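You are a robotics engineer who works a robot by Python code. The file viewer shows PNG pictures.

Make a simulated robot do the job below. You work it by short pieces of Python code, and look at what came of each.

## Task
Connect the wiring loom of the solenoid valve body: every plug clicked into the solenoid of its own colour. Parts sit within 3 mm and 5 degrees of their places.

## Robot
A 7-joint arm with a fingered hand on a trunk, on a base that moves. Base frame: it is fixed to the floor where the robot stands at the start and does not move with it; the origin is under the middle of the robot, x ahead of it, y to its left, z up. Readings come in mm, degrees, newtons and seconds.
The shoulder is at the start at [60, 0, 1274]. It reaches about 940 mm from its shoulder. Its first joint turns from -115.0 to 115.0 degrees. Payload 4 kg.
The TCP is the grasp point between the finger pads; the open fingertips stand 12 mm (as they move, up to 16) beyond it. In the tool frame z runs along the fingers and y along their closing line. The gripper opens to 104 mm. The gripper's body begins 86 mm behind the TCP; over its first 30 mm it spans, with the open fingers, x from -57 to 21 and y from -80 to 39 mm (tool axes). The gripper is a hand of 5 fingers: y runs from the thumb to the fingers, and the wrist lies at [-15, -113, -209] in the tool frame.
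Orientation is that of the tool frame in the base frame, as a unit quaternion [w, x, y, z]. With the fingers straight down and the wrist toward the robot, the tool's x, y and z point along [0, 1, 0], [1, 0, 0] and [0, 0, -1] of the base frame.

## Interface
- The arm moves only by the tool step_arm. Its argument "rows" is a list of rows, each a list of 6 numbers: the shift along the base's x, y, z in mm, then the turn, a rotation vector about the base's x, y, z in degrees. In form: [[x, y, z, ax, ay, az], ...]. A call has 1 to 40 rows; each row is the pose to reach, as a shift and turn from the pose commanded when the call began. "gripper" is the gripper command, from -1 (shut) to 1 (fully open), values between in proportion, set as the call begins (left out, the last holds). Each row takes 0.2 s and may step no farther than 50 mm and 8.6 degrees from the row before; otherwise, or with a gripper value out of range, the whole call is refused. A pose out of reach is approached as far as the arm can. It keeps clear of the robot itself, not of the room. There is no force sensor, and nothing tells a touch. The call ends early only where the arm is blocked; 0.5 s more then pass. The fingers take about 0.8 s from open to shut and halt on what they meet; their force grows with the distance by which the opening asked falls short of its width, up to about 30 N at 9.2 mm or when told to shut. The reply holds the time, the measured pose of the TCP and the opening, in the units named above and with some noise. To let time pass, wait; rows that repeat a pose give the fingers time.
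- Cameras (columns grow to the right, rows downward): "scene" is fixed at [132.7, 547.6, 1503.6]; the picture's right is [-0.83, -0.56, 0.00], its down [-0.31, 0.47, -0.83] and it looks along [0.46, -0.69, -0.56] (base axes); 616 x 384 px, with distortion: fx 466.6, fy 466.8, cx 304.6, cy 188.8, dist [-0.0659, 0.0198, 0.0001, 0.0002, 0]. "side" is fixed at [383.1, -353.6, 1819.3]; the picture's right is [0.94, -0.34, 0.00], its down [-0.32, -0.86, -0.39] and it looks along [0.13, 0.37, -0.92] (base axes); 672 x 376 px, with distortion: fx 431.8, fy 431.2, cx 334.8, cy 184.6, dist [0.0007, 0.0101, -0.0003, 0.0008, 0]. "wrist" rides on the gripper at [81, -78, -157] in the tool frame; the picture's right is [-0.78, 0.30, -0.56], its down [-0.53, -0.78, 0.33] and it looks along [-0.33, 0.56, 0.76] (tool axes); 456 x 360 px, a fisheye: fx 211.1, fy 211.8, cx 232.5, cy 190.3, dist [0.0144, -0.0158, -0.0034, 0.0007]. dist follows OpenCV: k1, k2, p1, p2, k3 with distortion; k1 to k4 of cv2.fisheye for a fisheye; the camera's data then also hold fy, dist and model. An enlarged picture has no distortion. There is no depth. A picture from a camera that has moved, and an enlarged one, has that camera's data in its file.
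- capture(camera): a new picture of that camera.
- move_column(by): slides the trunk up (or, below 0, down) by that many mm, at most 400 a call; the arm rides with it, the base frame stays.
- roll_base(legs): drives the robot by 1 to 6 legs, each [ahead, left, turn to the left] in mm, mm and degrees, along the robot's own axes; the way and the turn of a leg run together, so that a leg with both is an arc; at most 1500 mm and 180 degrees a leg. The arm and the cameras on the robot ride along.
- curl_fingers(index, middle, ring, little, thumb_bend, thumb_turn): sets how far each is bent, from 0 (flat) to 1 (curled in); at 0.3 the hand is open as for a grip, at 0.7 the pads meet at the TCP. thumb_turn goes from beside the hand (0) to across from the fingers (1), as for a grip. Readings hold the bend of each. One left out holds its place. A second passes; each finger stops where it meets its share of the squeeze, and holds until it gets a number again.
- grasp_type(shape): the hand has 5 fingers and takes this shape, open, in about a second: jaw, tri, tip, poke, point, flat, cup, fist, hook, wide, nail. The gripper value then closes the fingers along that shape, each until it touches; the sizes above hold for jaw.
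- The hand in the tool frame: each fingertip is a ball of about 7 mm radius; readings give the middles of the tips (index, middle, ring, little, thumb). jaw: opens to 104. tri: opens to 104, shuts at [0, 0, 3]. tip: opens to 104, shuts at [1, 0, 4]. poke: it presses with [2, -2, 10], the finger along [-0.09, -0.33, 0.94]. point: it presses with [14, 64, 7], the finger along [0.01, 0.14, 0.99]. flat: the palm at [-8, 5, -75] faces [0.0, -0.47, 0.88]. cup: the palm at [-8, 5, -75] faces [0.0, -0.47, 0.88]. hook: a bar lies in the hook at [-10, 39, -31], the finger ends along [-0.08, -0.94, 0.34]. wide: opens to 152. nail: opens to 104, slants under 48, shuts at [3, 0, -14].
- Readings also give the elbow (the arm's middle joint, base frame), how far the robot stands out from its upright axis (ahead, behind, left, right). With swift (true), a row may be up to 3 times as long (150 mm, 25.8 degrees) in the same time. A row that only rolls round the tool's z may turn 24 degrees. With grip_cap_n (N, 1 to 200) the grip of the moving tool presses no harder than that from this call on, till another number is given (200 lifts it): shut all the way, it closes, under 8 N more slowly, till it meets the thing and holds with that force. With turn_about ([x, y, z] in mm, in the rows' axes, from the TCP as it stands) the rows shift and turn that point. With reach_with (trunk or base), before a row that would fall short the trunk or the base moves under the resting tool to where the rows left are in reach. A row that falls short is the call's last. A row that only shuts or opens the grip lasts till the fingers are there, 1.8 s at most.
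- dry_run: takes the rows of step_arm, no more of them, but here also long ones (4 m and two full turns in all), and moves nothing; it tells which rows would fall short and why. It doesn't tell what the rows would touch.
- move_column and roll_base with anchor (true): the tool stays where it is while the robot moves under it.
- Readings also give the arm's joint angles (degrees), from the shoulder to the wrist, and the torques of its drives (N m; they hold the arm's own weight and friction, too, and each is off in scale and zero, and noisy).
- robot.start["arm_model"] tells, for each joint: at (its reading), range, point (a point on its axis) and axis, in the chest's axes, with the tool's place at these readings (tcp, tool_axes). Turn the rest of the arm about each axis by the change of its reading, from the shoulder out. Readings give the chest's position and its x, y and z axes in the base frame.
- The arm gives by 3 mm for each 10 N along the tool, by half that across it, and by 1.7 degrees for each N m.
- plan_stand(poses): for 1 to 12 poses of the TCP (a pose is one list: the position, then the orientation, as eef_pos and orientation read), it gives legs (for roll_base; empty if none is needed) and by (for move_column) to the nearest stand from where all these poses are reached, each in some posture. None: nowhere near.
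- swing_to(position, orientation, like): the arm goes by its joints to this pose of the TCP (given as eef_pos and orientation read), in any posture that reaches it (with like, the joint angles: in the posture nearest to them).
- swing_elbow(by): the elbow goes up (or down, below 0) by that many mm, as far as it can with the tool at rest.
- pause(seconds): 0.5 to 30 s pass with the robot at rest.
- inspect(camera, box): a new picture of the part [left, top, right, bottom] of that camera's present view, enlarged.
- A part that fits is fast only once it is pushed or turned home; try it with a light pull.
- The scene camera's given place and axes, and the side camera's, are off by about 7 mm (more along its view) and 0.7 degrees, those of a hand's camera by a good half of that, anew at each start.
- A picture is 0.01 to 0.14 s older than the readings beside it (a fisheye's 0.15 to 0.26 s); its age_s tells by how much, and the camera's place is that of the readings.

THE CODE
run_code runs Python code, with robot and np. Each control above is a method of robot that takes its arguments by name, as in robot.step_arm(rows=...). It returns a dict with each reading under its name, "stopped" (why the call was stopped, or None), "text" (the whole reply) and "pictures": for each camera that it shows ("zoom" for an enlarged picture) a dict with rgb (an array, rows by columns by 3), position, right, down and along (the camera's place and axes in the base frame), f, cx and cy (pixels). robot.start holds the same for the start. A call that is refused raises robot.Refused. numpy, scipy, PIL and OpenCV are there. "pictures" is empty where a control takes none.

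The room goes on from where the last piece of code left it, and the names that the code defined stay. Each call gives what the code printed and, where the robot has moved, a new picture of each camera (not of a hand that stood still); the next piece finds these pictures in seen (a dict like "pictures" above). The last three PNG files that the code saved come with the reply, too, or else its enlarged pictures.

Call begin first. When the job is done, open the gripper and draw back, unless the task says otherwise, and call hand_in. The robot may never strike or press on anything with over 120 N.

Request:
begin()

```text
The code runs in /workdir/runs/start0.
t: 0.0
eef_pos: [339.4, -307.2, 1205.8]
orientation: [0.0, 0.707, 0.707, 0.0]
grip_width: 103.6
shape: jaw
bend: [0.3, 0.3, 0.3, 0.3, 0.3, 0.97]
fingertips: [[6.3, 58.5, 3.1], [-10.9, 59.1, 4.0], [-27.9, 58.7, -0.2], [-43.3, 57.3, -19.3], [0.7, -59.3, 2.1]]
joint angles: [78.2, 13.1, 17.4, 112.7, 42.6, 44.2, -90.3]
joint torques: [-0.16, -9.2, 1.34, -7.74, 0.66, 0.08, -0.01]
elbow: [74.0, -76.9, 1613.9]
trunk travel left (down, up): [-854.0, 136.0]
robot x, y, heading: [3.2, 0.4, 0.3]
stands out: [416.0, 276.0, 276.0, 369.0]
chest position: [1.0, -0.0, 1274.0]
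chest axes: [[1.0, 0.0, -0.0005], [0.0, 1.0, 0.0003], [0.0005, -0.0003, 1.0]]
at 0 s; pictures: scene, wrist, side
```

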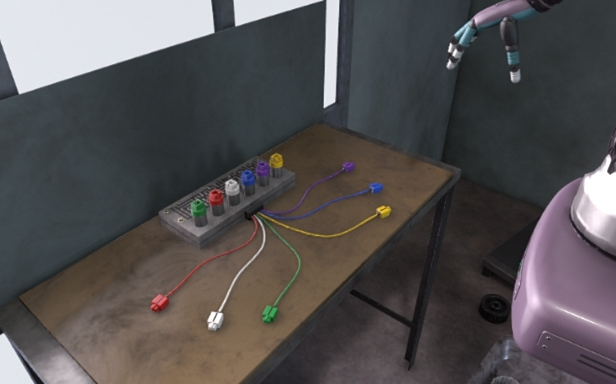

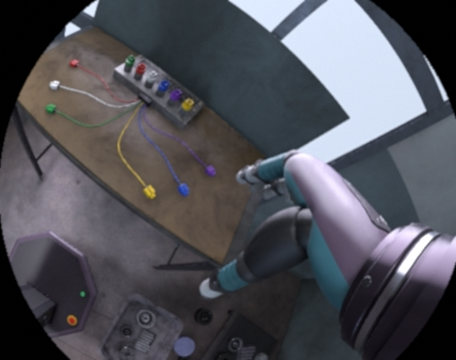

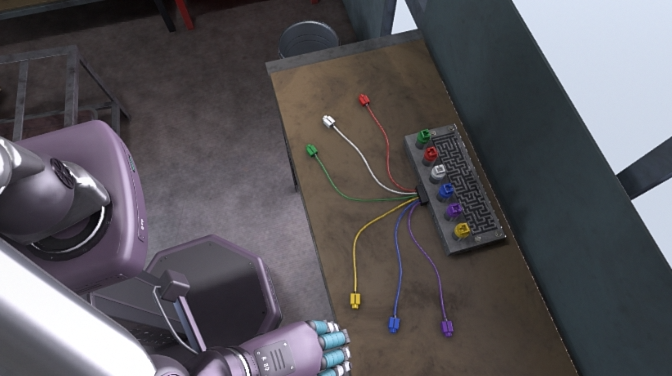

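```python
print(robot.start.keys())
print(robot.start['arm_model'])
for k,v in robot.start['pictures'].items():
    print(k,{a:(b if a!='rgb' else b.shape) for a,b in v.items()})
z1=robot.inspect(camera='side',box=[395,115,515,255])
z2=robot.inspect(camera='scene',box=[170,140,300,240])
z3=robot.inspect(camera='side',box=[295,85,385,165])
print(z1['text'])
print({a:(b if a!='rgb' else b.shape) for a,b in z1['pictures']['zoom'].items()})
```

```text
dict_keys(['stopped', 'text', 't', 'eef_pos', 'orientation', 'grip_width', 'shape', 'bend', 'fingertips', 'joint angles', 'joint torques', 'elbow', 'trunk travel left (down, up)', 'robot x, y, heading', 'stands out', 'chest position', 'chest axes', 'pictures', 'arm_model'])
{'at': [78.16, 13.06, 17.39, 112.67, 42.59, 44.24, -90.32], 'range': [[-112.0, 112.0], [-18.0, 155.0], [-147.0, 147.0], [2.0, 152.0], [-164.0, 164.0], [-115.0, 115.0], [-172.0, 172.0]], 'point': [[59.4, 0.4, -99.9], [59.4, 0.4, 0.1], [64.2, -22.8, 102.4], [75.4, -76.9, 341.1], [123.4, -155.1, 276.8], [225.4, -321.2, 140.2], [267.5, -321.2, 84.3]], 'axis': [[0.0005, -0.0003, -1.0], [0.9787, 0.2052, 0.0004], [0.0459, -0.2209, 0.9742], [0.8742, 0.4809, 0.0679], [0.4284, -0.6978, -0.5741], [0.7983, -0.0053, 0.6022], [0.6022, -0.0002, -0.7983]], 'slides': [False, False, False, False, False, False, False], 'tcp': [339.0, -306.2, -69.0], 'tool_axes': [[-0.0001, 1.0, -0.0003], [1.0, 0.0001, 0.0005], [0.0005, -0.0003, -1.0]]}
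scene {'position': array([ 132.7,  547.6, 1503.6]), 'right': array([-0.831 , -0.5563,  0.    ]), 'down': array([-0.3129,  0.4674, -0.8268]), 'along': array([ 0.4599, -0.6871, -0.5625]), 'f': 466.6, 'cx': 304.6, 'cy': 188.8, 'fy': 466.8, 'dist': array([-0.0659,  0.0198,  0.0001,  0.0002,  0.    ]), 'model': 'radial', 'age_s': 0.087, 'rgb': (384, 616, 3)}
wrist {'position': array([ 261.6, -226.7, 1361.6]), 'right': array([ 0.2951, -0.7759,  0.5577]), 'down': array([-0.7765, -0.5348, -0.3332]), 'along': array([ 0.5568, -0.3347, -0.7602]), 'f': 211.1, 'cx': 232.5, 'cy': 190.3, 'fy': 211.8, 'dist': array([ 0.0144, -0.0158, -0.0034,  0.0007]), 'model': 'fisheye', 'age_s': 0.213, 'rgb': (360, 456, 3)}
side {'position': array([ 383.1, -353.6, 1819.3]), 'right': array([ 0.9393, -0.343 ,  0.    ]), 'down': array([-0.3156, -0.8641, -0.3921]), 'along': array([ 0.1345,  0.3683, -0.9199]), 'f': 431.8, 'cx': 334.8, 'cy': 184.6, 'fy': 431.2, 'dist': array([ 0.0007,  0.0101, -0.0003,  0.0008,  0.    ]), 'model': 'radial', 'age_s': 0.043, 'rgb': (376, 672, 3)}
2.70 times; it has an f, cx and cy of its own
{'position': array([ 383.1, -353.6, 1819.3]), 'right': array([ 0.9393, -0.343 ,  0.    ]), 'down': array([-0.3156, -0.8641, -0.3921]), 'along': array([ 0.1345,  0.3683, -0.9199]), 'f': 1163.8, 'cx': 12.3, 'cy': 187.6, 'age_s': 0.043, 'rgb': (378, 672, 3)}
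at 0 s; pictures: 002_zoom.png, 003_zoom.png, 004_zoom.png
```

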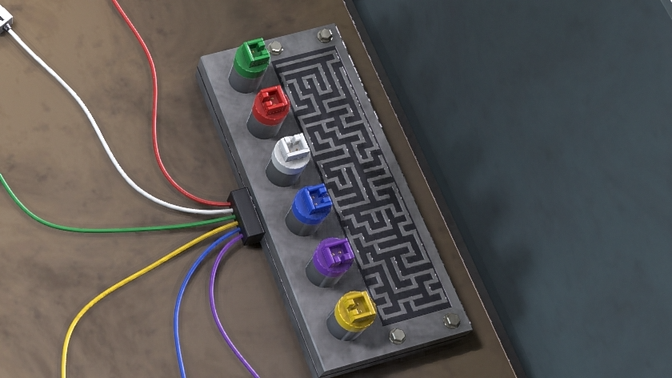

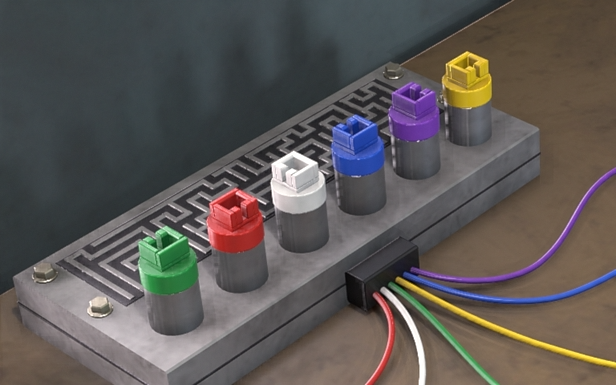

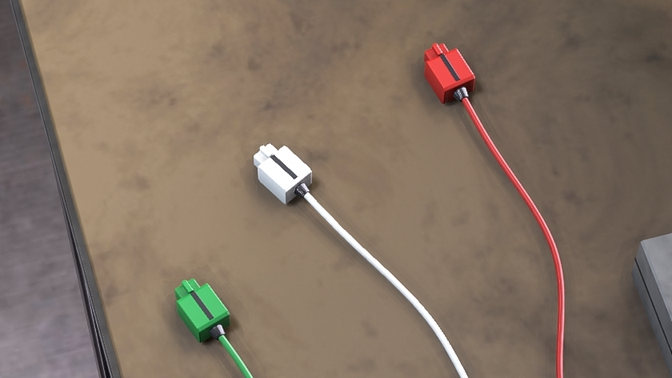

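```python
from PIL import Image
import cv2
def sv(name,im,s=1):
    if s!=1: im=cv2.resize(im,None,fx=s,fy=s,interpolation=cv2.INTER_CUBIC)
    Image.fromarray(im).save(name)
def zoom(cam,box):
    return robot.inspect(camera=cam,box=box)['pictures']['zoom']
a=zoom('scene',[185,170,255,230]); sv('a.png',a['rgb'],2)
b=zoom('scene',[228,146,298,206]); sv('b.png',b['rgb'],2)
c=zoom('scene',[140,285,230,340]); sv('c.png',c['rgb'],2)
print(a['f'],b['f'],c['f'])
```

```text
2979.8 2988.2 3123.1
at 0 s; pictures: a.png, b.png, c.png
```

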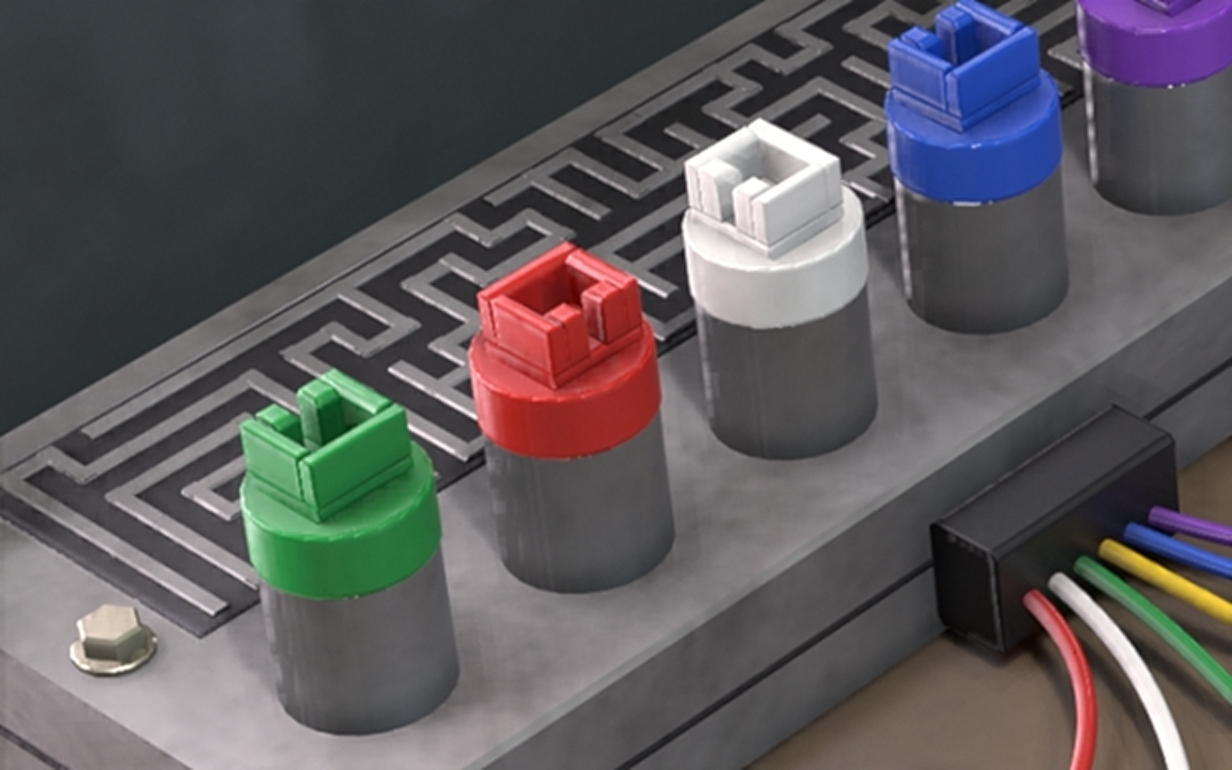

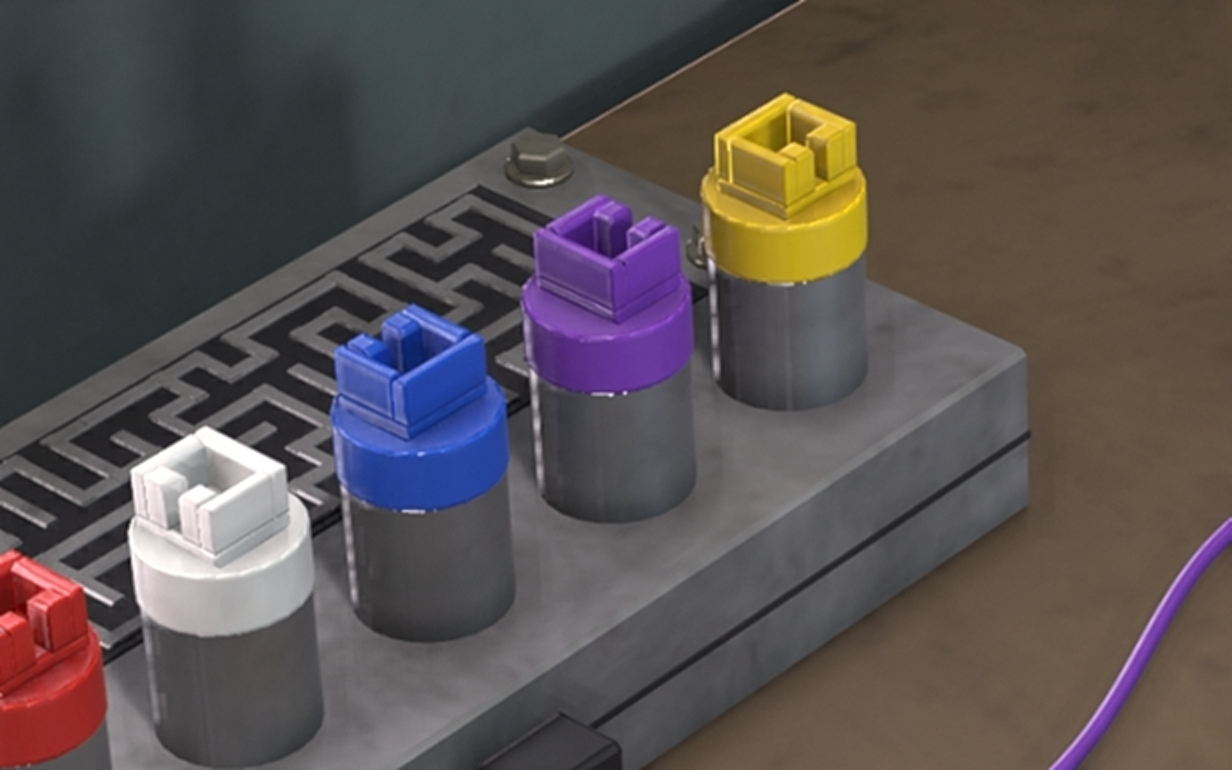

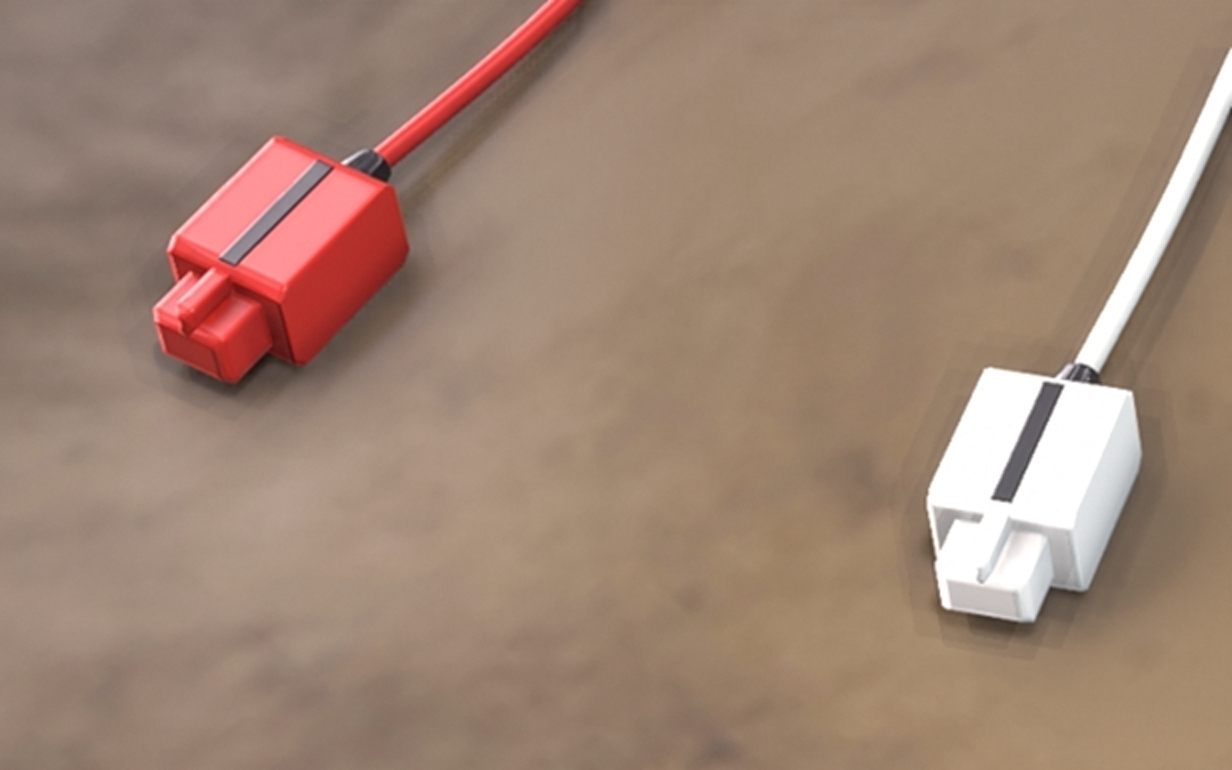

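```python
a=zoom('side',[405,122,460,185]); sv('a.png',a['rgb'],2)
b=zoom('side',[425,180,480,243]); sv('b.png',b['rgb'],2)
c=zoom('side',[345,283,457,345]); sv('c.png',c['rgb'],2)
print(a['f'],b['f'],c['f'])
```

```text
2583.9 2587.2 2591.2
at 0 s; pictures: a.png, b.png, c.png
```

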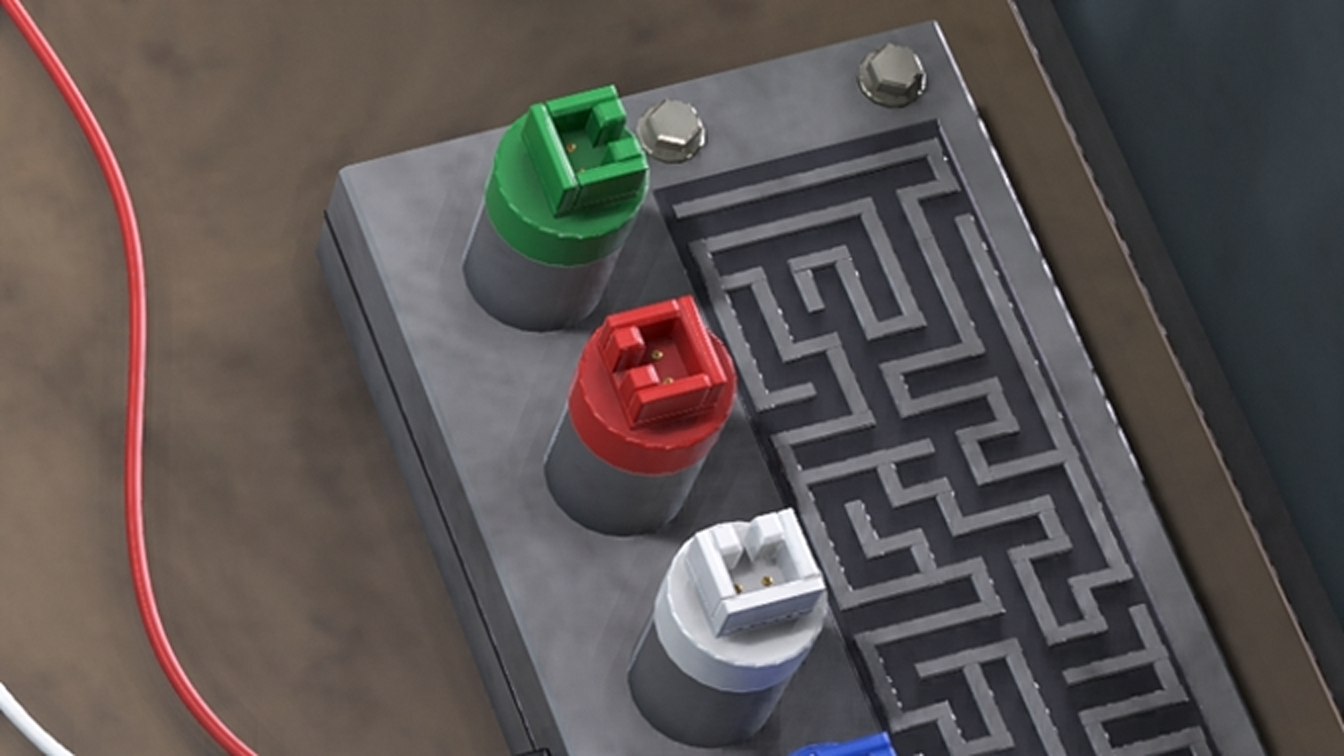

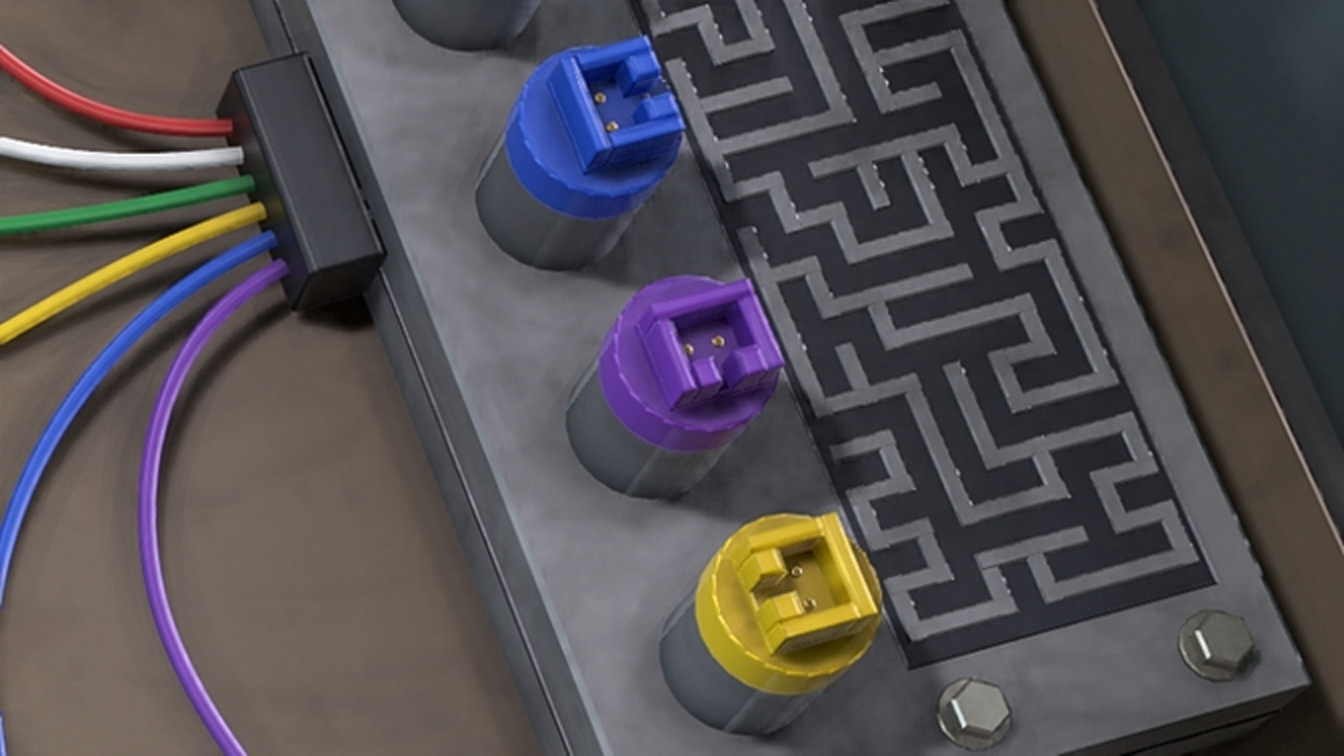

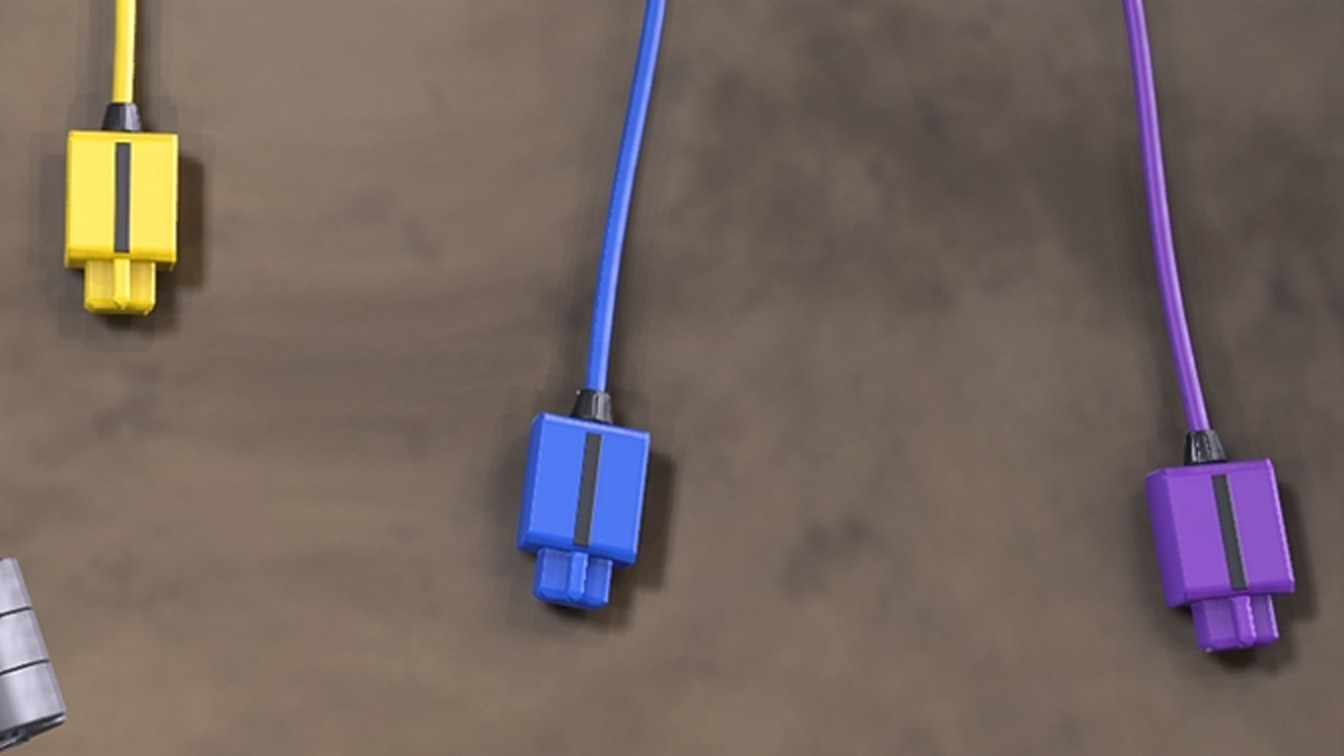

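```python
from scipy.spatial.transform import Rotation as Rot
from scipy.optimize import least_squares
np.set_printoptions(precision=2,suppress=True,linewidth=150)
def camR(c): return np.array([c['right'],c['down'],c['along']],float)
def norm_pts(c,uv):
    uv=np.atleast_2d(np.array(uv,float))
    K=np.array([[c['f'],0,c['cx']],[0,c.get('fy',c['f']),c['cy']],[0,0,1]])
    if 'dist' in c:
        if c['model']=='fisheye':
            return cv2.fisheye.undistortPoints(uv.reshape(-1,1,2),K,np.array(c['dist'],float)).reshape(-1,2)
        return cv2.undistortPoints(uv.reshape(-1,1,2),K,np.array(c['dist'],float)).reshape(-1,2)
    return (uv-[c['cx'],c['cy']])/c['f']
def ray(c,uv):
    n=norm_pts(c,uv)[0]
    d=camR(c).T@np.array([n[0],n[1],1.]); return np.array(c['position'],float),d/np.linalg.norm(d)
def proj(c,P):
    P=np.atleast_2d(np.array(P,float)); q=(P-c['position'])@camR(c).T
    K=np.array([[c['f'],0,c['cx']],[0,c.get('fy',c['f']),c['cy']],[0,0,1]])
    if 'dist' in c:
        if c['model']=='fisheye':
            return cv2.fisheye.projectPoints(q.reshape(-1,1,3),np.zeros(3),np.zeros(3),K,np.array(c['dist'],float))[0].reshape(-1,2)
        return cv2.projectPoints(q,np.zeros(3),np.zeros(3),K,np.array(c['dist'],float))[0].reshape(-1,2)
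    return q[:,:2]/q[:,2:]*c['f']+[c['cx'],c['cy']]
def tri(rays):
    A=np.zeros((3,3));b=np.zeros(3)
    for o,d in rays:
        M=np.eye(3)-np.outer(d,d);A+=M;b+=M@o
    p=np.linalg.solve(A,b)
    return p,[np.linalg.norm(np.cross(p-o,d)) for o,d in rays]
def onz(c,uv,z):
    o,d=ray(c,uv); return o+d*(z-o[2])/d[2]
S0=robot.start['pictures']['scene'];D0=robot.start['pictures']['side'];W0=robot.start['pictures']['wrist']
pts={'sg':((199,203),(425,134)),'sr':((216,193),(432,153)),'sw':((232,184),(439,170)),'sb':((248,174),(447,189)),'sp':((263,165),(455,208)),'sy':((277,157),(463,228)),
'pr':((160,301),(364,99)),'pw':((215,319),(328,121)),'pg':((270,312),(311,150)),'py':((383,210),(355,299)),'pb':((375,187),(394,324)),'pp':((348,166),(447,327)),
'body corner':((200,239),(405,136)),'body corner2':((295,172),(450,254))}
for k,(s,d) in pts.items():
    print(k,*tri([ray(S0,s),ray(D0,d)]))
```

```text
sg [739.8   36.06 954.14] [np.float64(7.2748557734708745), np.float64(7.27485577347069)]
sr [736.39 -11.88 951.59] [np.float64(5.9486336186228845), np.float64(5.948633618623165)]
sw [731.86 -56.05 951.88] [np.float64(6.880803735680792), np.float64(6.880803735681121)]
sb [ 727.25 -103.91  953.82] [np.float64(7.304280476523374), np.float64(7.304280476523446)]
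sp [ 722.25 -150.05  955.83] [np.float64(8.226344195976848), np.float64(8.226344195976779)]
sy [ 717.33 -195.83  956.34] [np.float64(8.798658878511876), np.float64(8.798658878511821)]
pr [668.9  220.38 876.98] [np.float64(6.170252262929031), np.float64(6.170252262928945)]
pw [560.67 193.18 873.63] [np.float64(5.157215044157186), np.float64(5.157215044157245)]
pg [492.23 128.85 874.72] [np.float64(6.150488566594479), np.float64(6.150488566594557)]
py [ 461.12 -243.3   877.68] [np.float64(9.381221655689757), np.float64(9.381221655689645)]
pb [ 519.02 -318.64  876.25] [np.float64(9.592951129248055), np.float64(9.592951129247975)]
pp [ 618.61 -362.05  880.33] [np.float64(9.964442629598091), np.float64(9.964442629597833)]
body corner [713.76  72.37 897.93] [np.float64(9.046997078706227), np.float64(9.046997078706383)]
body corner2 [ 686.84 -228.23  907.22] [np.float64(6.354560388279823), np.float64(6.354560388279483)]
at 0 s; pictures: none, as the robot has not moved
```

```python
def q2R(q): return Rot.from_quat([q[1],q[2],q[3],q[0]]).as_matrix()
def R2q(R):
    q=Rot.from_matrix(R).as_quat(); return [float(q[3]),float(q[0]),float(q[1]),float(q[2])]
def rv(v): return Rot.from_rotvec(np.radians(np.array(v,float))).as_matrix()
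def tov(R): return np.degrees(Rot.from_matrix(R).as_rotvec())
RD=np.array([[0,1,0],[1,0,0],[0,0,-1.]])
class St: pass
st=St(); st.p=np.array(robot.start['eef_pos'],float); st.R=RD.copy(); st.last=robot.start
def show(r):
    print('t',r['t'],'pos',r['eef_pos'],'dp',np.array(r['eef_pos'])-st.p,'dR',tov(q2R(r['orientation'])@st.R.T),'w',r['grip_width'],'q',r['joint angles'],'stop',r['stopped'])
def mkrows(p,R,step=25,ang=6):
    dp=np.array(p,float)-st.p; dr=tov(R@st.R.T)
    n=int(max(1,np.ceil(np.linalg.norm(dp)/step),np.ceil(np.linalg.norm(dr)/ang)))
    return [[float(x) for x in np.r_[dp*(i/n),dr*(i/n)]] for i in range(1,n+1)]
def go(p=None,R=None,step=25,ang=6,hold=0,quiet=False,**kw):
    p=st.p.copy() if p is None else np.array(p,float); R=st.R.copy() if R is None else R
    while True:
        rows=mkrows(p,R,step,ang)
        part=len(rows)+hold>40
        rows=rows[:36] if part else rows+[rows[-1]]*hold
        r=robot.step_arm(rows=rows,**kw)
        st.p=st.p+np.array(rows[-1][:3]); st.R=rv(rows[-1][3:])@st.R; st.last=r
        if r['stopped']:
            print('STOPPED',r['text']); break
        if not part: break
    if not quiet: show(r)
    return r
r=robot.grasp_type(shape='tip'); print(r['text'])
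r=go([520,-80,1050],RD); print(r['text'])
```

```text
t: 0.9
eef_pos: [339.4, -306.7, 1205.4]
orientation: [0.0, 0.707, 0.707, 0.0]
grip_width: 103.4
shape: tip
bend: [0.31, 0.9, 0.92, 0.92, 0.3, 0.97]
fingertips: [[-0.5, 57.9, 2.5], [-8.4, -3.2, -43.7], [-24.7, -8.0, -50.3], [-36.3, -8.3, -55.1], [0.7, -59.3, 2.1]]
joint angles: [78.1, 13.0, 17.4, 112.8, 42.6, 44.2, -90.3]
joint torques: [0.16, -9.57, 1.23, -7.77, 0.65, 0.09, 0.01]
elbow: [74.0, -76.9, 1613.9]
trunk travel left (down, up): [-854.0, 136.0]
robot x, y, heading: [3.2, 0.4, 0.3]
stands out: [407.0, 276.0, 276.0, 369.0]
chest position: [1.0, -0.0, 1274.0]
chest axes: [[1.0, 0.0, -0.0005], [0.0, 1.0, 0.0003], [0.0005, -0.0003, 1.0]]
t 4.8 pos [521.0, -80.9, 1049.0] dp [ 1.  -0.9 -1. ] dR [0.   0.16 0.  ] w 104.2 q [51.8, 42.7, 43.9, 118.4, 57.8, -15.3, -86.6] stop None
t: 4.8
eef_pos: [521.0, -80.9, 1049.0]
orientation: [-0.001, 0.707, 0.707, -0.001]
grip_width: 104.2
shape: tip
bend: [0.3, 0.93, 0.95, 0.96, 0.3, 0.97]
fingertips: [[-0.5, 57.6, 1.5], [-8.9, -2.9, -46.4], [-25.1, -7.3, -54.8], [-36.7, -8.0, -61.2], [0.1, -59.9, 2.1]]
joint angles: [51.8, 42.7, 43.9, 118.4, 57.8, -15.3, -86.6]
joint torques: [0.52, -13.6, 4.39, -4.63, -0.03, 0.12, 0.04]
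elbow: [206.6, -187.6, 1531.8]
joints allow a turn about the tool's z of: [350.0, -200.0]
trunk travel left (down, up): [-854.0, 136.0]
robot x, y, heading: [3.2, 0.4, 0.3]
stands out: [588.0, 276.0, 276.0, 276.0]
chest position: [1.8, -0.2, 1274.0]
chest axes: [[1.0, 0.0, -0.0013], [0.0, 1.0, 0.0001], [0.0013, -0.0001, 1.0]]
at 5 s; pictures: scene, wrist, side
```

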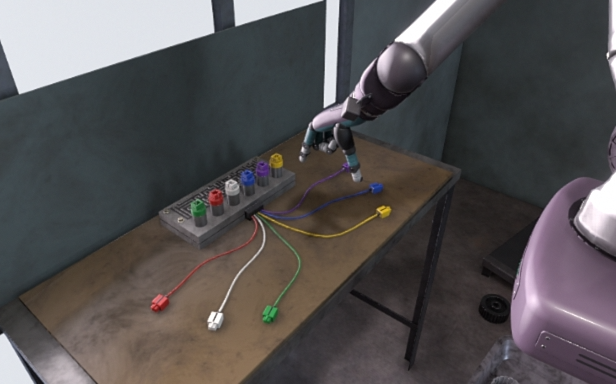

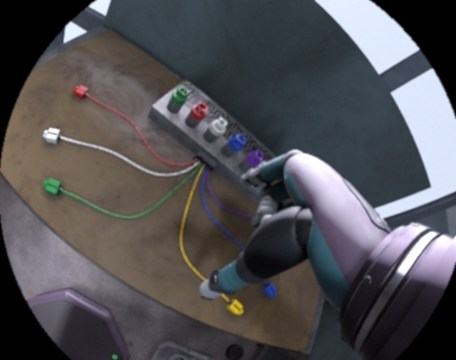

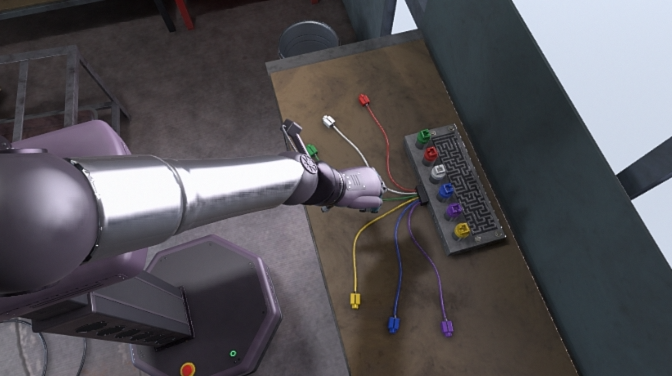

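```python
r=go(gripper=-0.58,hold=5); print(r['fingertips'],r['bend'])
a=zoom('scene',[290,80,400,190]); sv('a.png',a['rgb'],2)
b=zoom('scene',[305,145,365,195]); sv('b.png',b['rgb'],2)
c=zoom('wrist',[180,130,360,300]); sv('c.png',c['rgb'],2)
print(a['f'],b['f'],c['f'],c.keys())
```

```text
t 7.7 pos [520.8, -80.8, 1049.2] dp [ 0.8 -0.8 -0.8] dR [0.   0.16 0.  ] w 21.4 q [51.8, 42.6, 43.9, 118.5, 57.8, -15.3, -86.6] stop None
[[0.3, 17.0, 4.3], [-8.9, -2.9, -46.4], [-25.1, -7.3, -54.8], [-35.8, -8.1, -61.9], [-0.4, -19.3, 2.5]] [0.61, 0.93, 0.95, 0.96, 0.62, 1.0]
1624.1 3593.9 433.6 dict_keys(['position', 'right', 'down', 'along', 'f', 'cx', 'cy', 'age_s', 'rgb'])
at 8 s; pictures: scene, wrist, side, a.png, b.png, c.png
```

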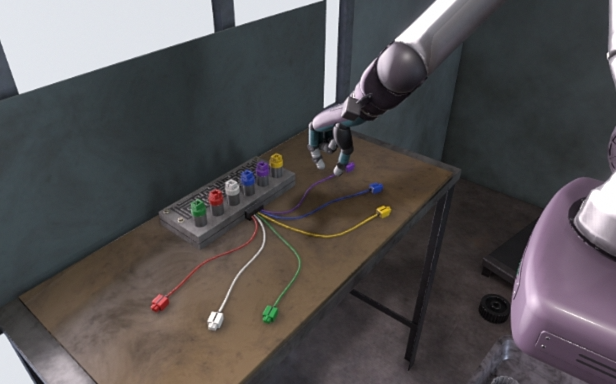

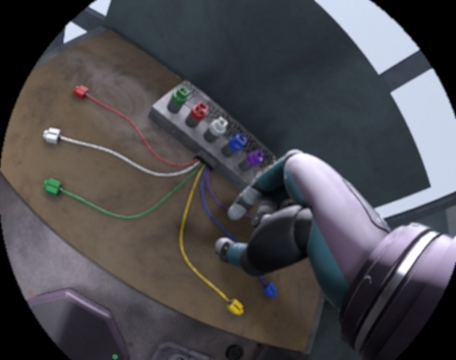

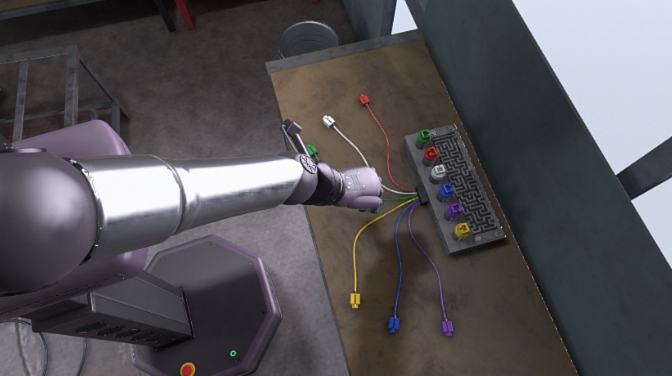

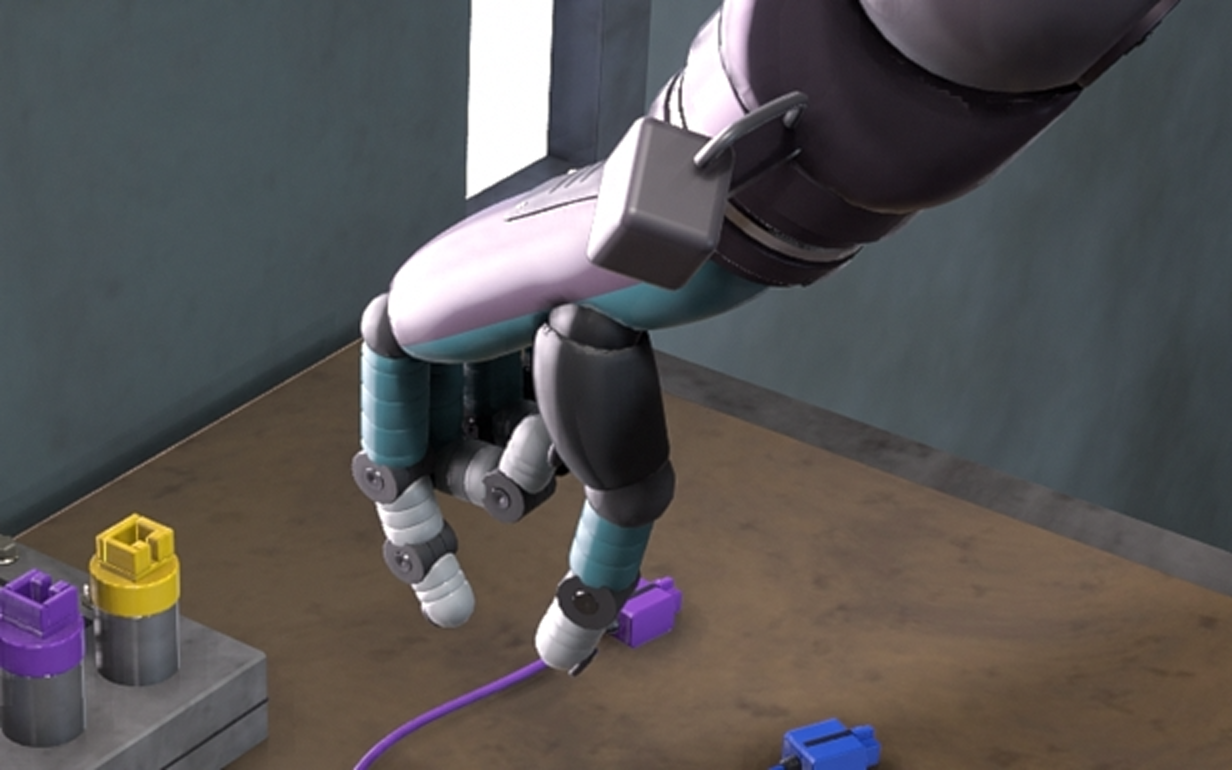

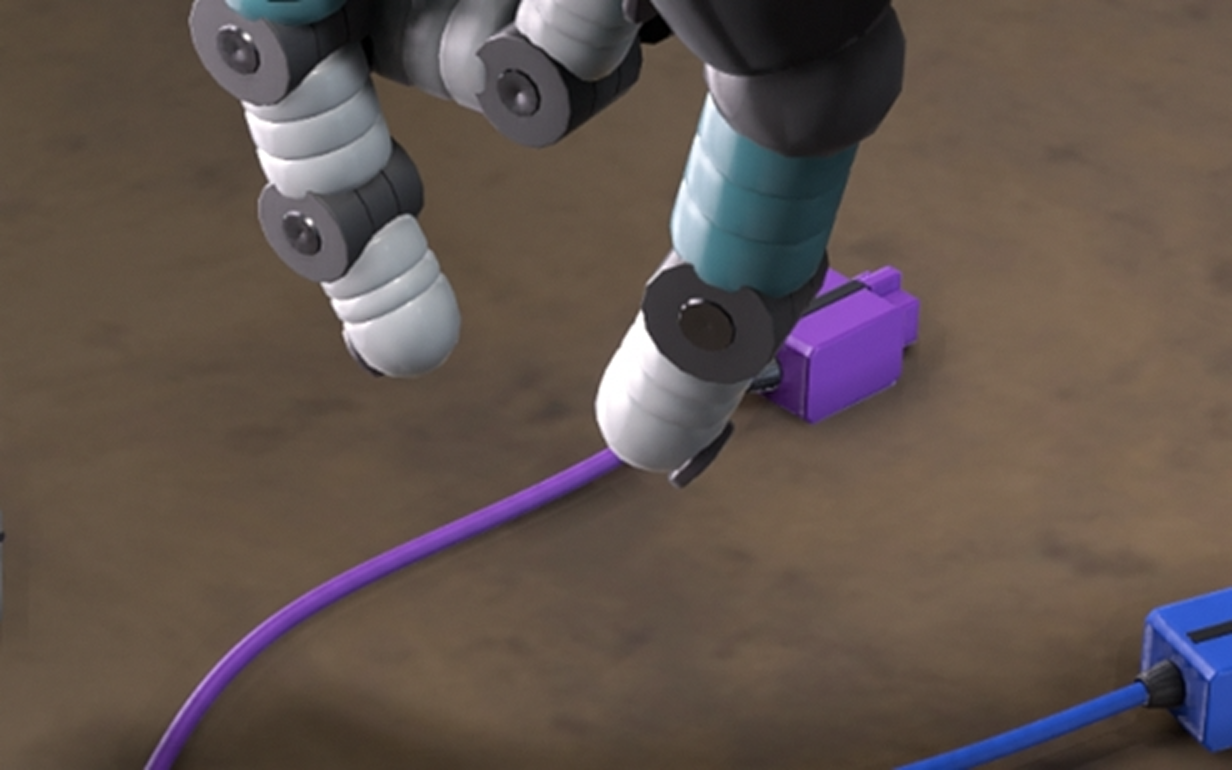

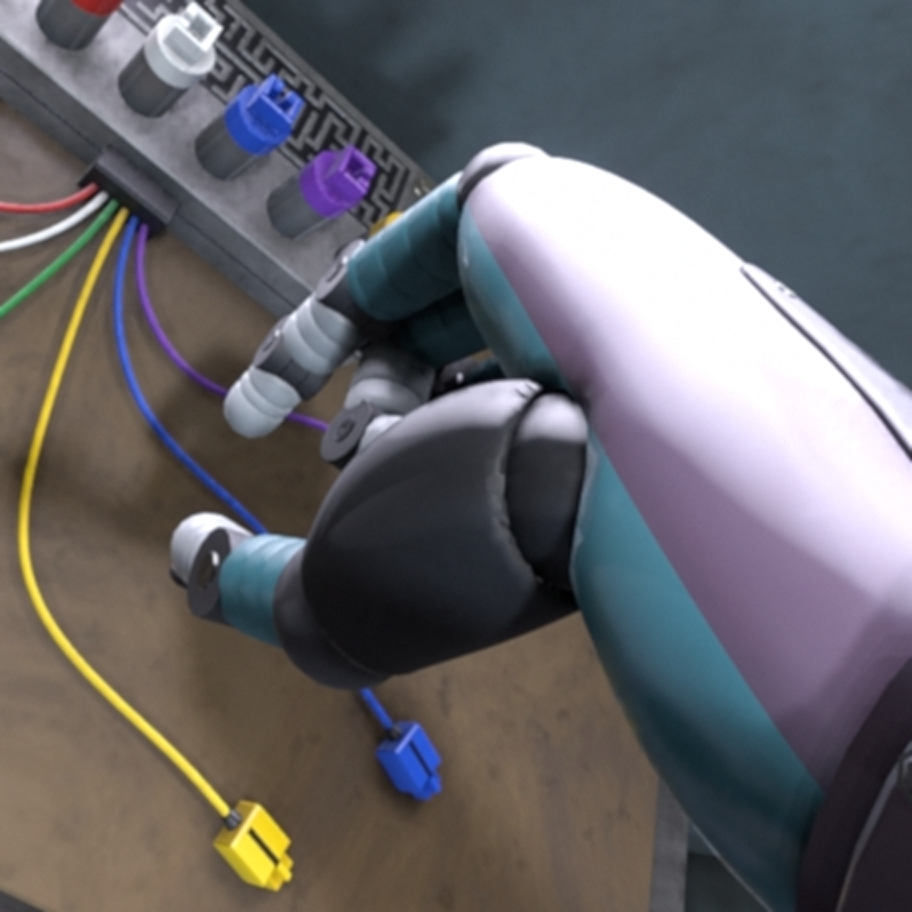

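```python
import time, os
print(os.cpu_count())
COL=['green','red','white','blue','purple','yellow']
sock0={'green':[739.8,36.1,954],'red':[736.4,-11.9,953],'white':[731.9,-56.1,953],'blue':[727.3,-103.9,953],'purple':[722.3,-150,954],'yellow':[717.3,-195.8,955]}
plug0={'red':[668.9,220.4,877],'white':[560.7,193.2,875],'green':[492.2,128.9,875],'yellow':[461.1,-243.3,877],'blue':[519,-318.6,877],'purple':[618.6,-362,879]}
SZ={'scene':(616,384),'side':(672,376),'wrist':(456,360)}
def toolpose(r): return np.array(r['eef_pos'],float),q2R(r['orientation'])
def zoom_at(cam,P,fac=6,base=None):
    if base is None: base={'scene':S0,'side':D0}.get(cam) or robot.capture(camera='wrist')['pictures']['wrist']
    u,v=proj(base,P)[0]; W,H=SZ[cam]
    w,h=W/fac/2,H/fac/2
    if cam=='wrist': h=w
    if not(0<=u<W and 0<=v<H): return None
    u=np.clip(u,w,W-w);v=np.clip(v,h,H-h)
    r=robot.inspect(camera=cam,box=[int(round(u-w)),int(round(v-h)),int(round(u+w)),int(round(v+h))])
    z=dict(r['pictures']['zoom']); z['cam']=cam
    return z
rc=robot.capture(camera='wrist'); print(rc['text']); Wc=rc['pictures']['wrist']
t0=time.time()
z=zoom_at('wrist',sock0['red'],4,Wc); print(time.time()-t0)
print({k:v for k,v in z.items() if k!='rgb'},z['rgb'].shape); print({k:v for k,v in Wc.items() if k!='rgb'})
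sv('a.png',z['rgb'],2)
for i in range(4):
    rc=robot.capture(camera='wrist'); w=rc['pictures']['wrist']; print(w['position'],np.round(w['along'],4).tolist(), rc.get('eef_pos'))
```

```text
2
taken
2.2569921016693115
{'position': array([ 442.8,    0.5, 1205.6]), 'right': array([ 0.3 , -0.78,  0.56]), 'down': array([-0.78, -0.54, -0.33]), 'along': array([ 0.55, -0.33, -0.76]), 'f': 666.8, 'cx': 326.3, 'cy': 520.3, 'age_s': 0.203, 'cam': 'wrist'} (456, 456, 3)
{'position': array([ 442.8,    0.5, 1205.6]), 'right': array([ 0.3 , -0.78,  0.56]), 'down': array([-0.78, -0.54, -0.33]), 'along': array([ 0.55, -0.33, -0.76]), 'f': 211.1, 'cx': 232.5, 'cy': 190.3, 'fy': 211.8, 'dist': array([ 0.01, -0.02, -0.  ,  0.  ]), 'model': 'fisheye', 'age_s': 0.203}
[ 442.8    0.5 1205.6] [0.5546, -0.3339, -0.7621] None
[ 442.8    0.5 1205.6] [0.5546, -0.3339, -0.7621] None
[ 442.8    0.5 1205.6] [0.5546, -0.3339, -0.7621] None
[ 442.8    0.5 1205.6] [0.5546, -0.3339, -0.7621] None
at 8 s; pictures: a.png
```

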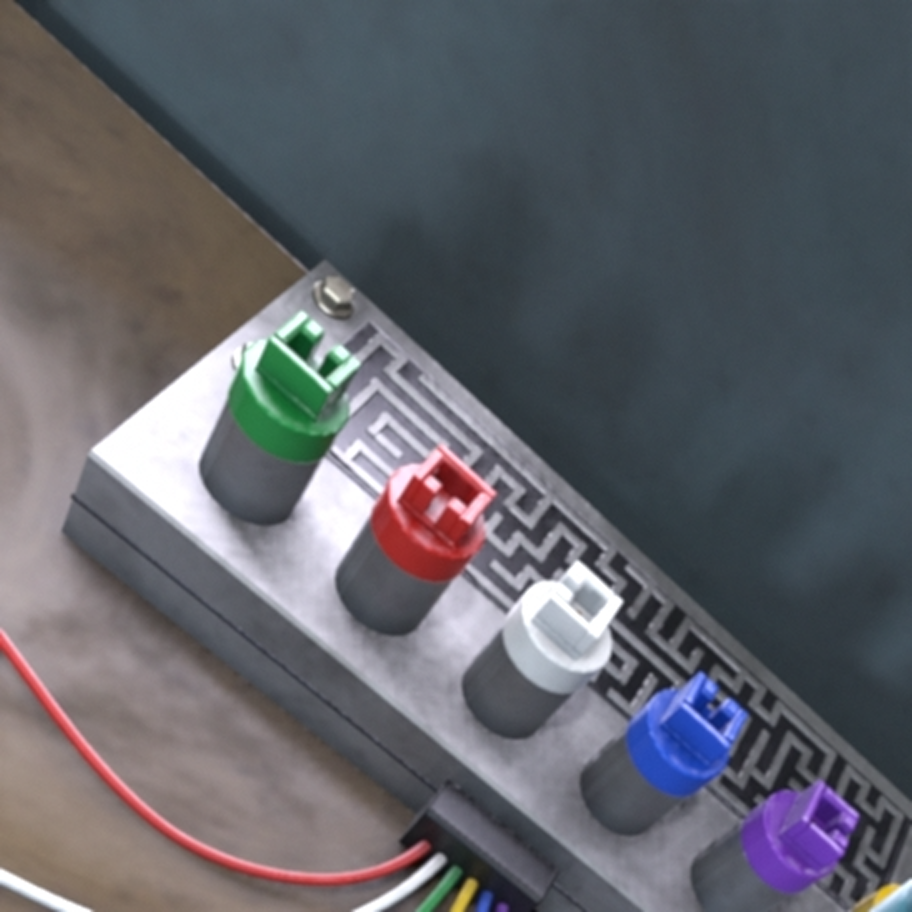

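```python
CAL=[]
maze0=[[790,10,905],[782,-85,905],[773,-180,905]]
def collect(r=None):
    r=r or st.last
    Wc=robot.capture(camera='wrist')['pictures']['wrist']
    d={'r':{k:v for k,v in r.items() if k!='pictures'},'W':Wc,'z':{}}
    for k,P in list(plug0.items())+[('m%d'%i,m) for i,m in enumerate(maze0)]:
        q=(np.array(P)-Wc['position']); 
        if q@Wc['along']/np.linalg.norm(q)<np.cos(np.radians(56)): continue
        z=zoom_at('wrist',P,6 if k in plug0 else 4,Wc)
        if z is not None: d['z'][k]=z
    p,R=toolpose(r)
    for cam in ['scene','side']: d[cam]=zoom_at(cam,p+R@[0,0,-15],6)
    CAL.append(d); print(len(CAL),list(d['z']))
    return d
def montage(ims,cols,size):
    out=[]
    for im in ims:
        s=size/max(im.shape[:2]); t=cv2.resize(im,None,fx=s,fy=s,interpolation=cv2.INTER_AREA if s<1 else cv2.INTER_CUBIC)
        out.append(t)
    h=max(t.shape[0] for t in out); w=max(t.shape[1] for t in out)
    rows=(len(out)+cols-1)//cols; M=np.zeros((rows*h,cols*w,3),np.uint8)
    for i,t in enumerate(out): M[(i//cols)*h:(i//cols)*h+t.shape[0],(i%cols)*w:(i%cols)*w+t.shape[1]]=t
    return M
collect()
go([600,80,1030],rv([0,0,30])@RD,hold=3); collect()
go([640,-60,1050],rv([0,0,60])@RD,hold=3); collect()
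sv('a.png',montage([d['W']['rgb'] for d in CAL],3,456))
```

```text
1 ['red', 'white', 'green', 'yellow', 'blue', 'purple', 'm0', 'm1', 'm2']
t 9.9 pos [600.1, 81.6, 1028.6] dp [ 0.1  1.6 -1.4] dR [ 0.03  0.51 -0.1 ] w 21.4 q [9.4, 45.3, 14.2, 100.1, 66.4, 9.4, -95.7] stop None
2 ['red', 'white', 'green', 'm0', 'm1', 'm2']
t 12.1 pos [638.8, -59.8, 1049.4] dp [-1.2  0.2 -0.6] dR [ 0.    0.   -0.02] w 21.4 q [20.0, 54.5, 4.6, 74.2, 43.3, 51.4, -105.5] stop None
3 ['red', 'white', 'green', 'm0', 'm1', 'm2']
at 12 s; pictures: scene, wrist, side, a.png
```

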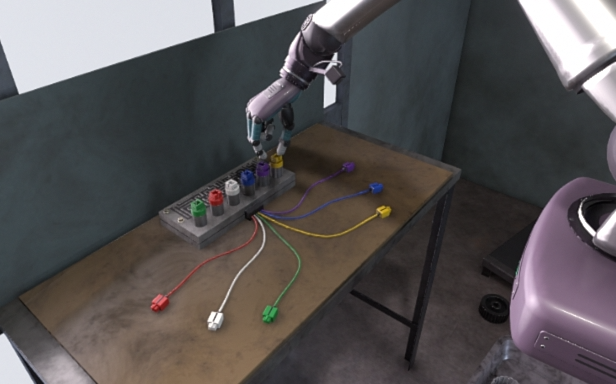

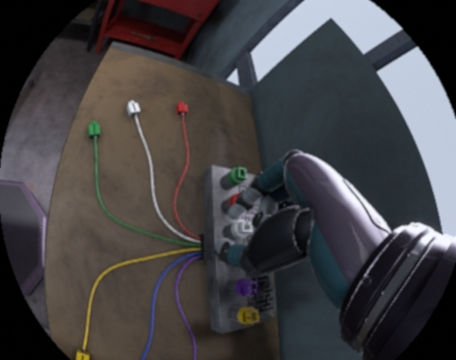

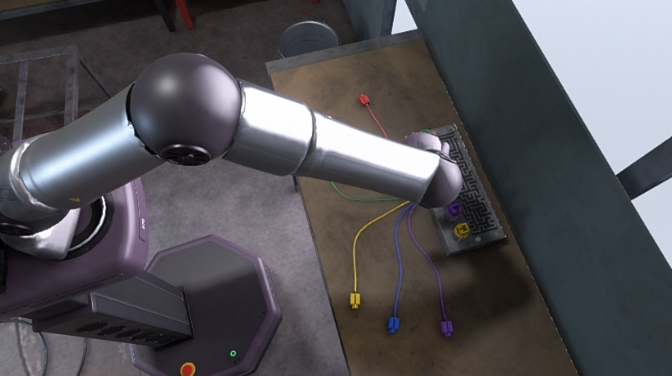

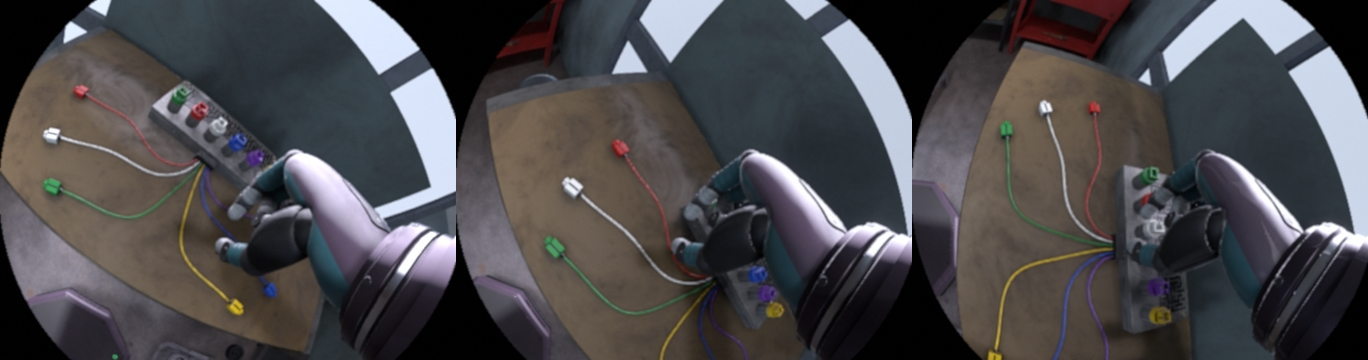

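```python
go([640,-260,1030],rv([0,0,30])@RD,hold=3); collect()
go([620,-330,1000],rv([0,0,-20])@RD,hold=3); collect()
go([620,-200,1060],rv([0,0,-50])@RD,hold=3); collect()
go([660,-120,1050],rv([0,0,-20])@RD@rv([0,-25,0]),hold=3); collect()
go([600,130,1000],rv([0,0,-45])@RD,hold=3); collect()
sv('a.png',montage([d['W']['rgb'] for d in CAL[3:]],3,456))
```

```text
t 15.0 pos [640.4, -258.8, 1028.3] dp [ 0.4  1.2 -1.7] dR [-0.26  0.02  0.25] w 21.4 q [33.2, 60.7, -1.3, 65.6, 49.2, 47.0, -96.5] stop None
4 ['red', 'yellow', 'blue', 'purple', 'm0', 'm1', 'm2']
t 17.7 pos [619.0, -329.6, 1000.6] dp [-1.   0.4  0.6] dR [-0.03 -0.16 -0.11] w 21.4 q [29.0, 58.0, -8.4, 78.3, 64.5, 15.4, -70.0] stop None
5 ['yellow', 'blue', 'purple', 'm1', 'm2']
t 20.5 pos [620.7, -199.1, 1059.2] dp [ 0.7  0.9 -0.8] dR [-0.04  0.11 -0.01] w 21.4 q [-22.0, 61.0, -56.3, 91.3, 59.0, 23.2, -2.8] stop None
6 ['yellow', 'blue', 'purple', 'm1', 'm2']
t 22.6 pos [660.1, -119.3, 1049.7] dp [ 0.1  0.7 -0.3] dR [-0.08 -0.1  -0.09] w 21.4 q [-34.6, 69.2, -60.0, 84.6, 43.7, 22.4, -10.8] stop None
7 ['yellow', 'blue', 'purple', 'm0', 'm1', 'm2']
t 25.5 pos [601.2, 130.1, 997.8] dp [ 1.2  0.1 -2.2] dR [-0.09  0.21  0.28] w 21.4 q [-65.7, 80.3, -69.1, 90.1, 55.6, 37.4, 39.1] stop None
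8 ['red', 'white', 'green', 'yellow', 'blue', 'purple', 'm0', 'm1', 'm2']
at 26 s; pictures: scene, wrist, side, a.png
```

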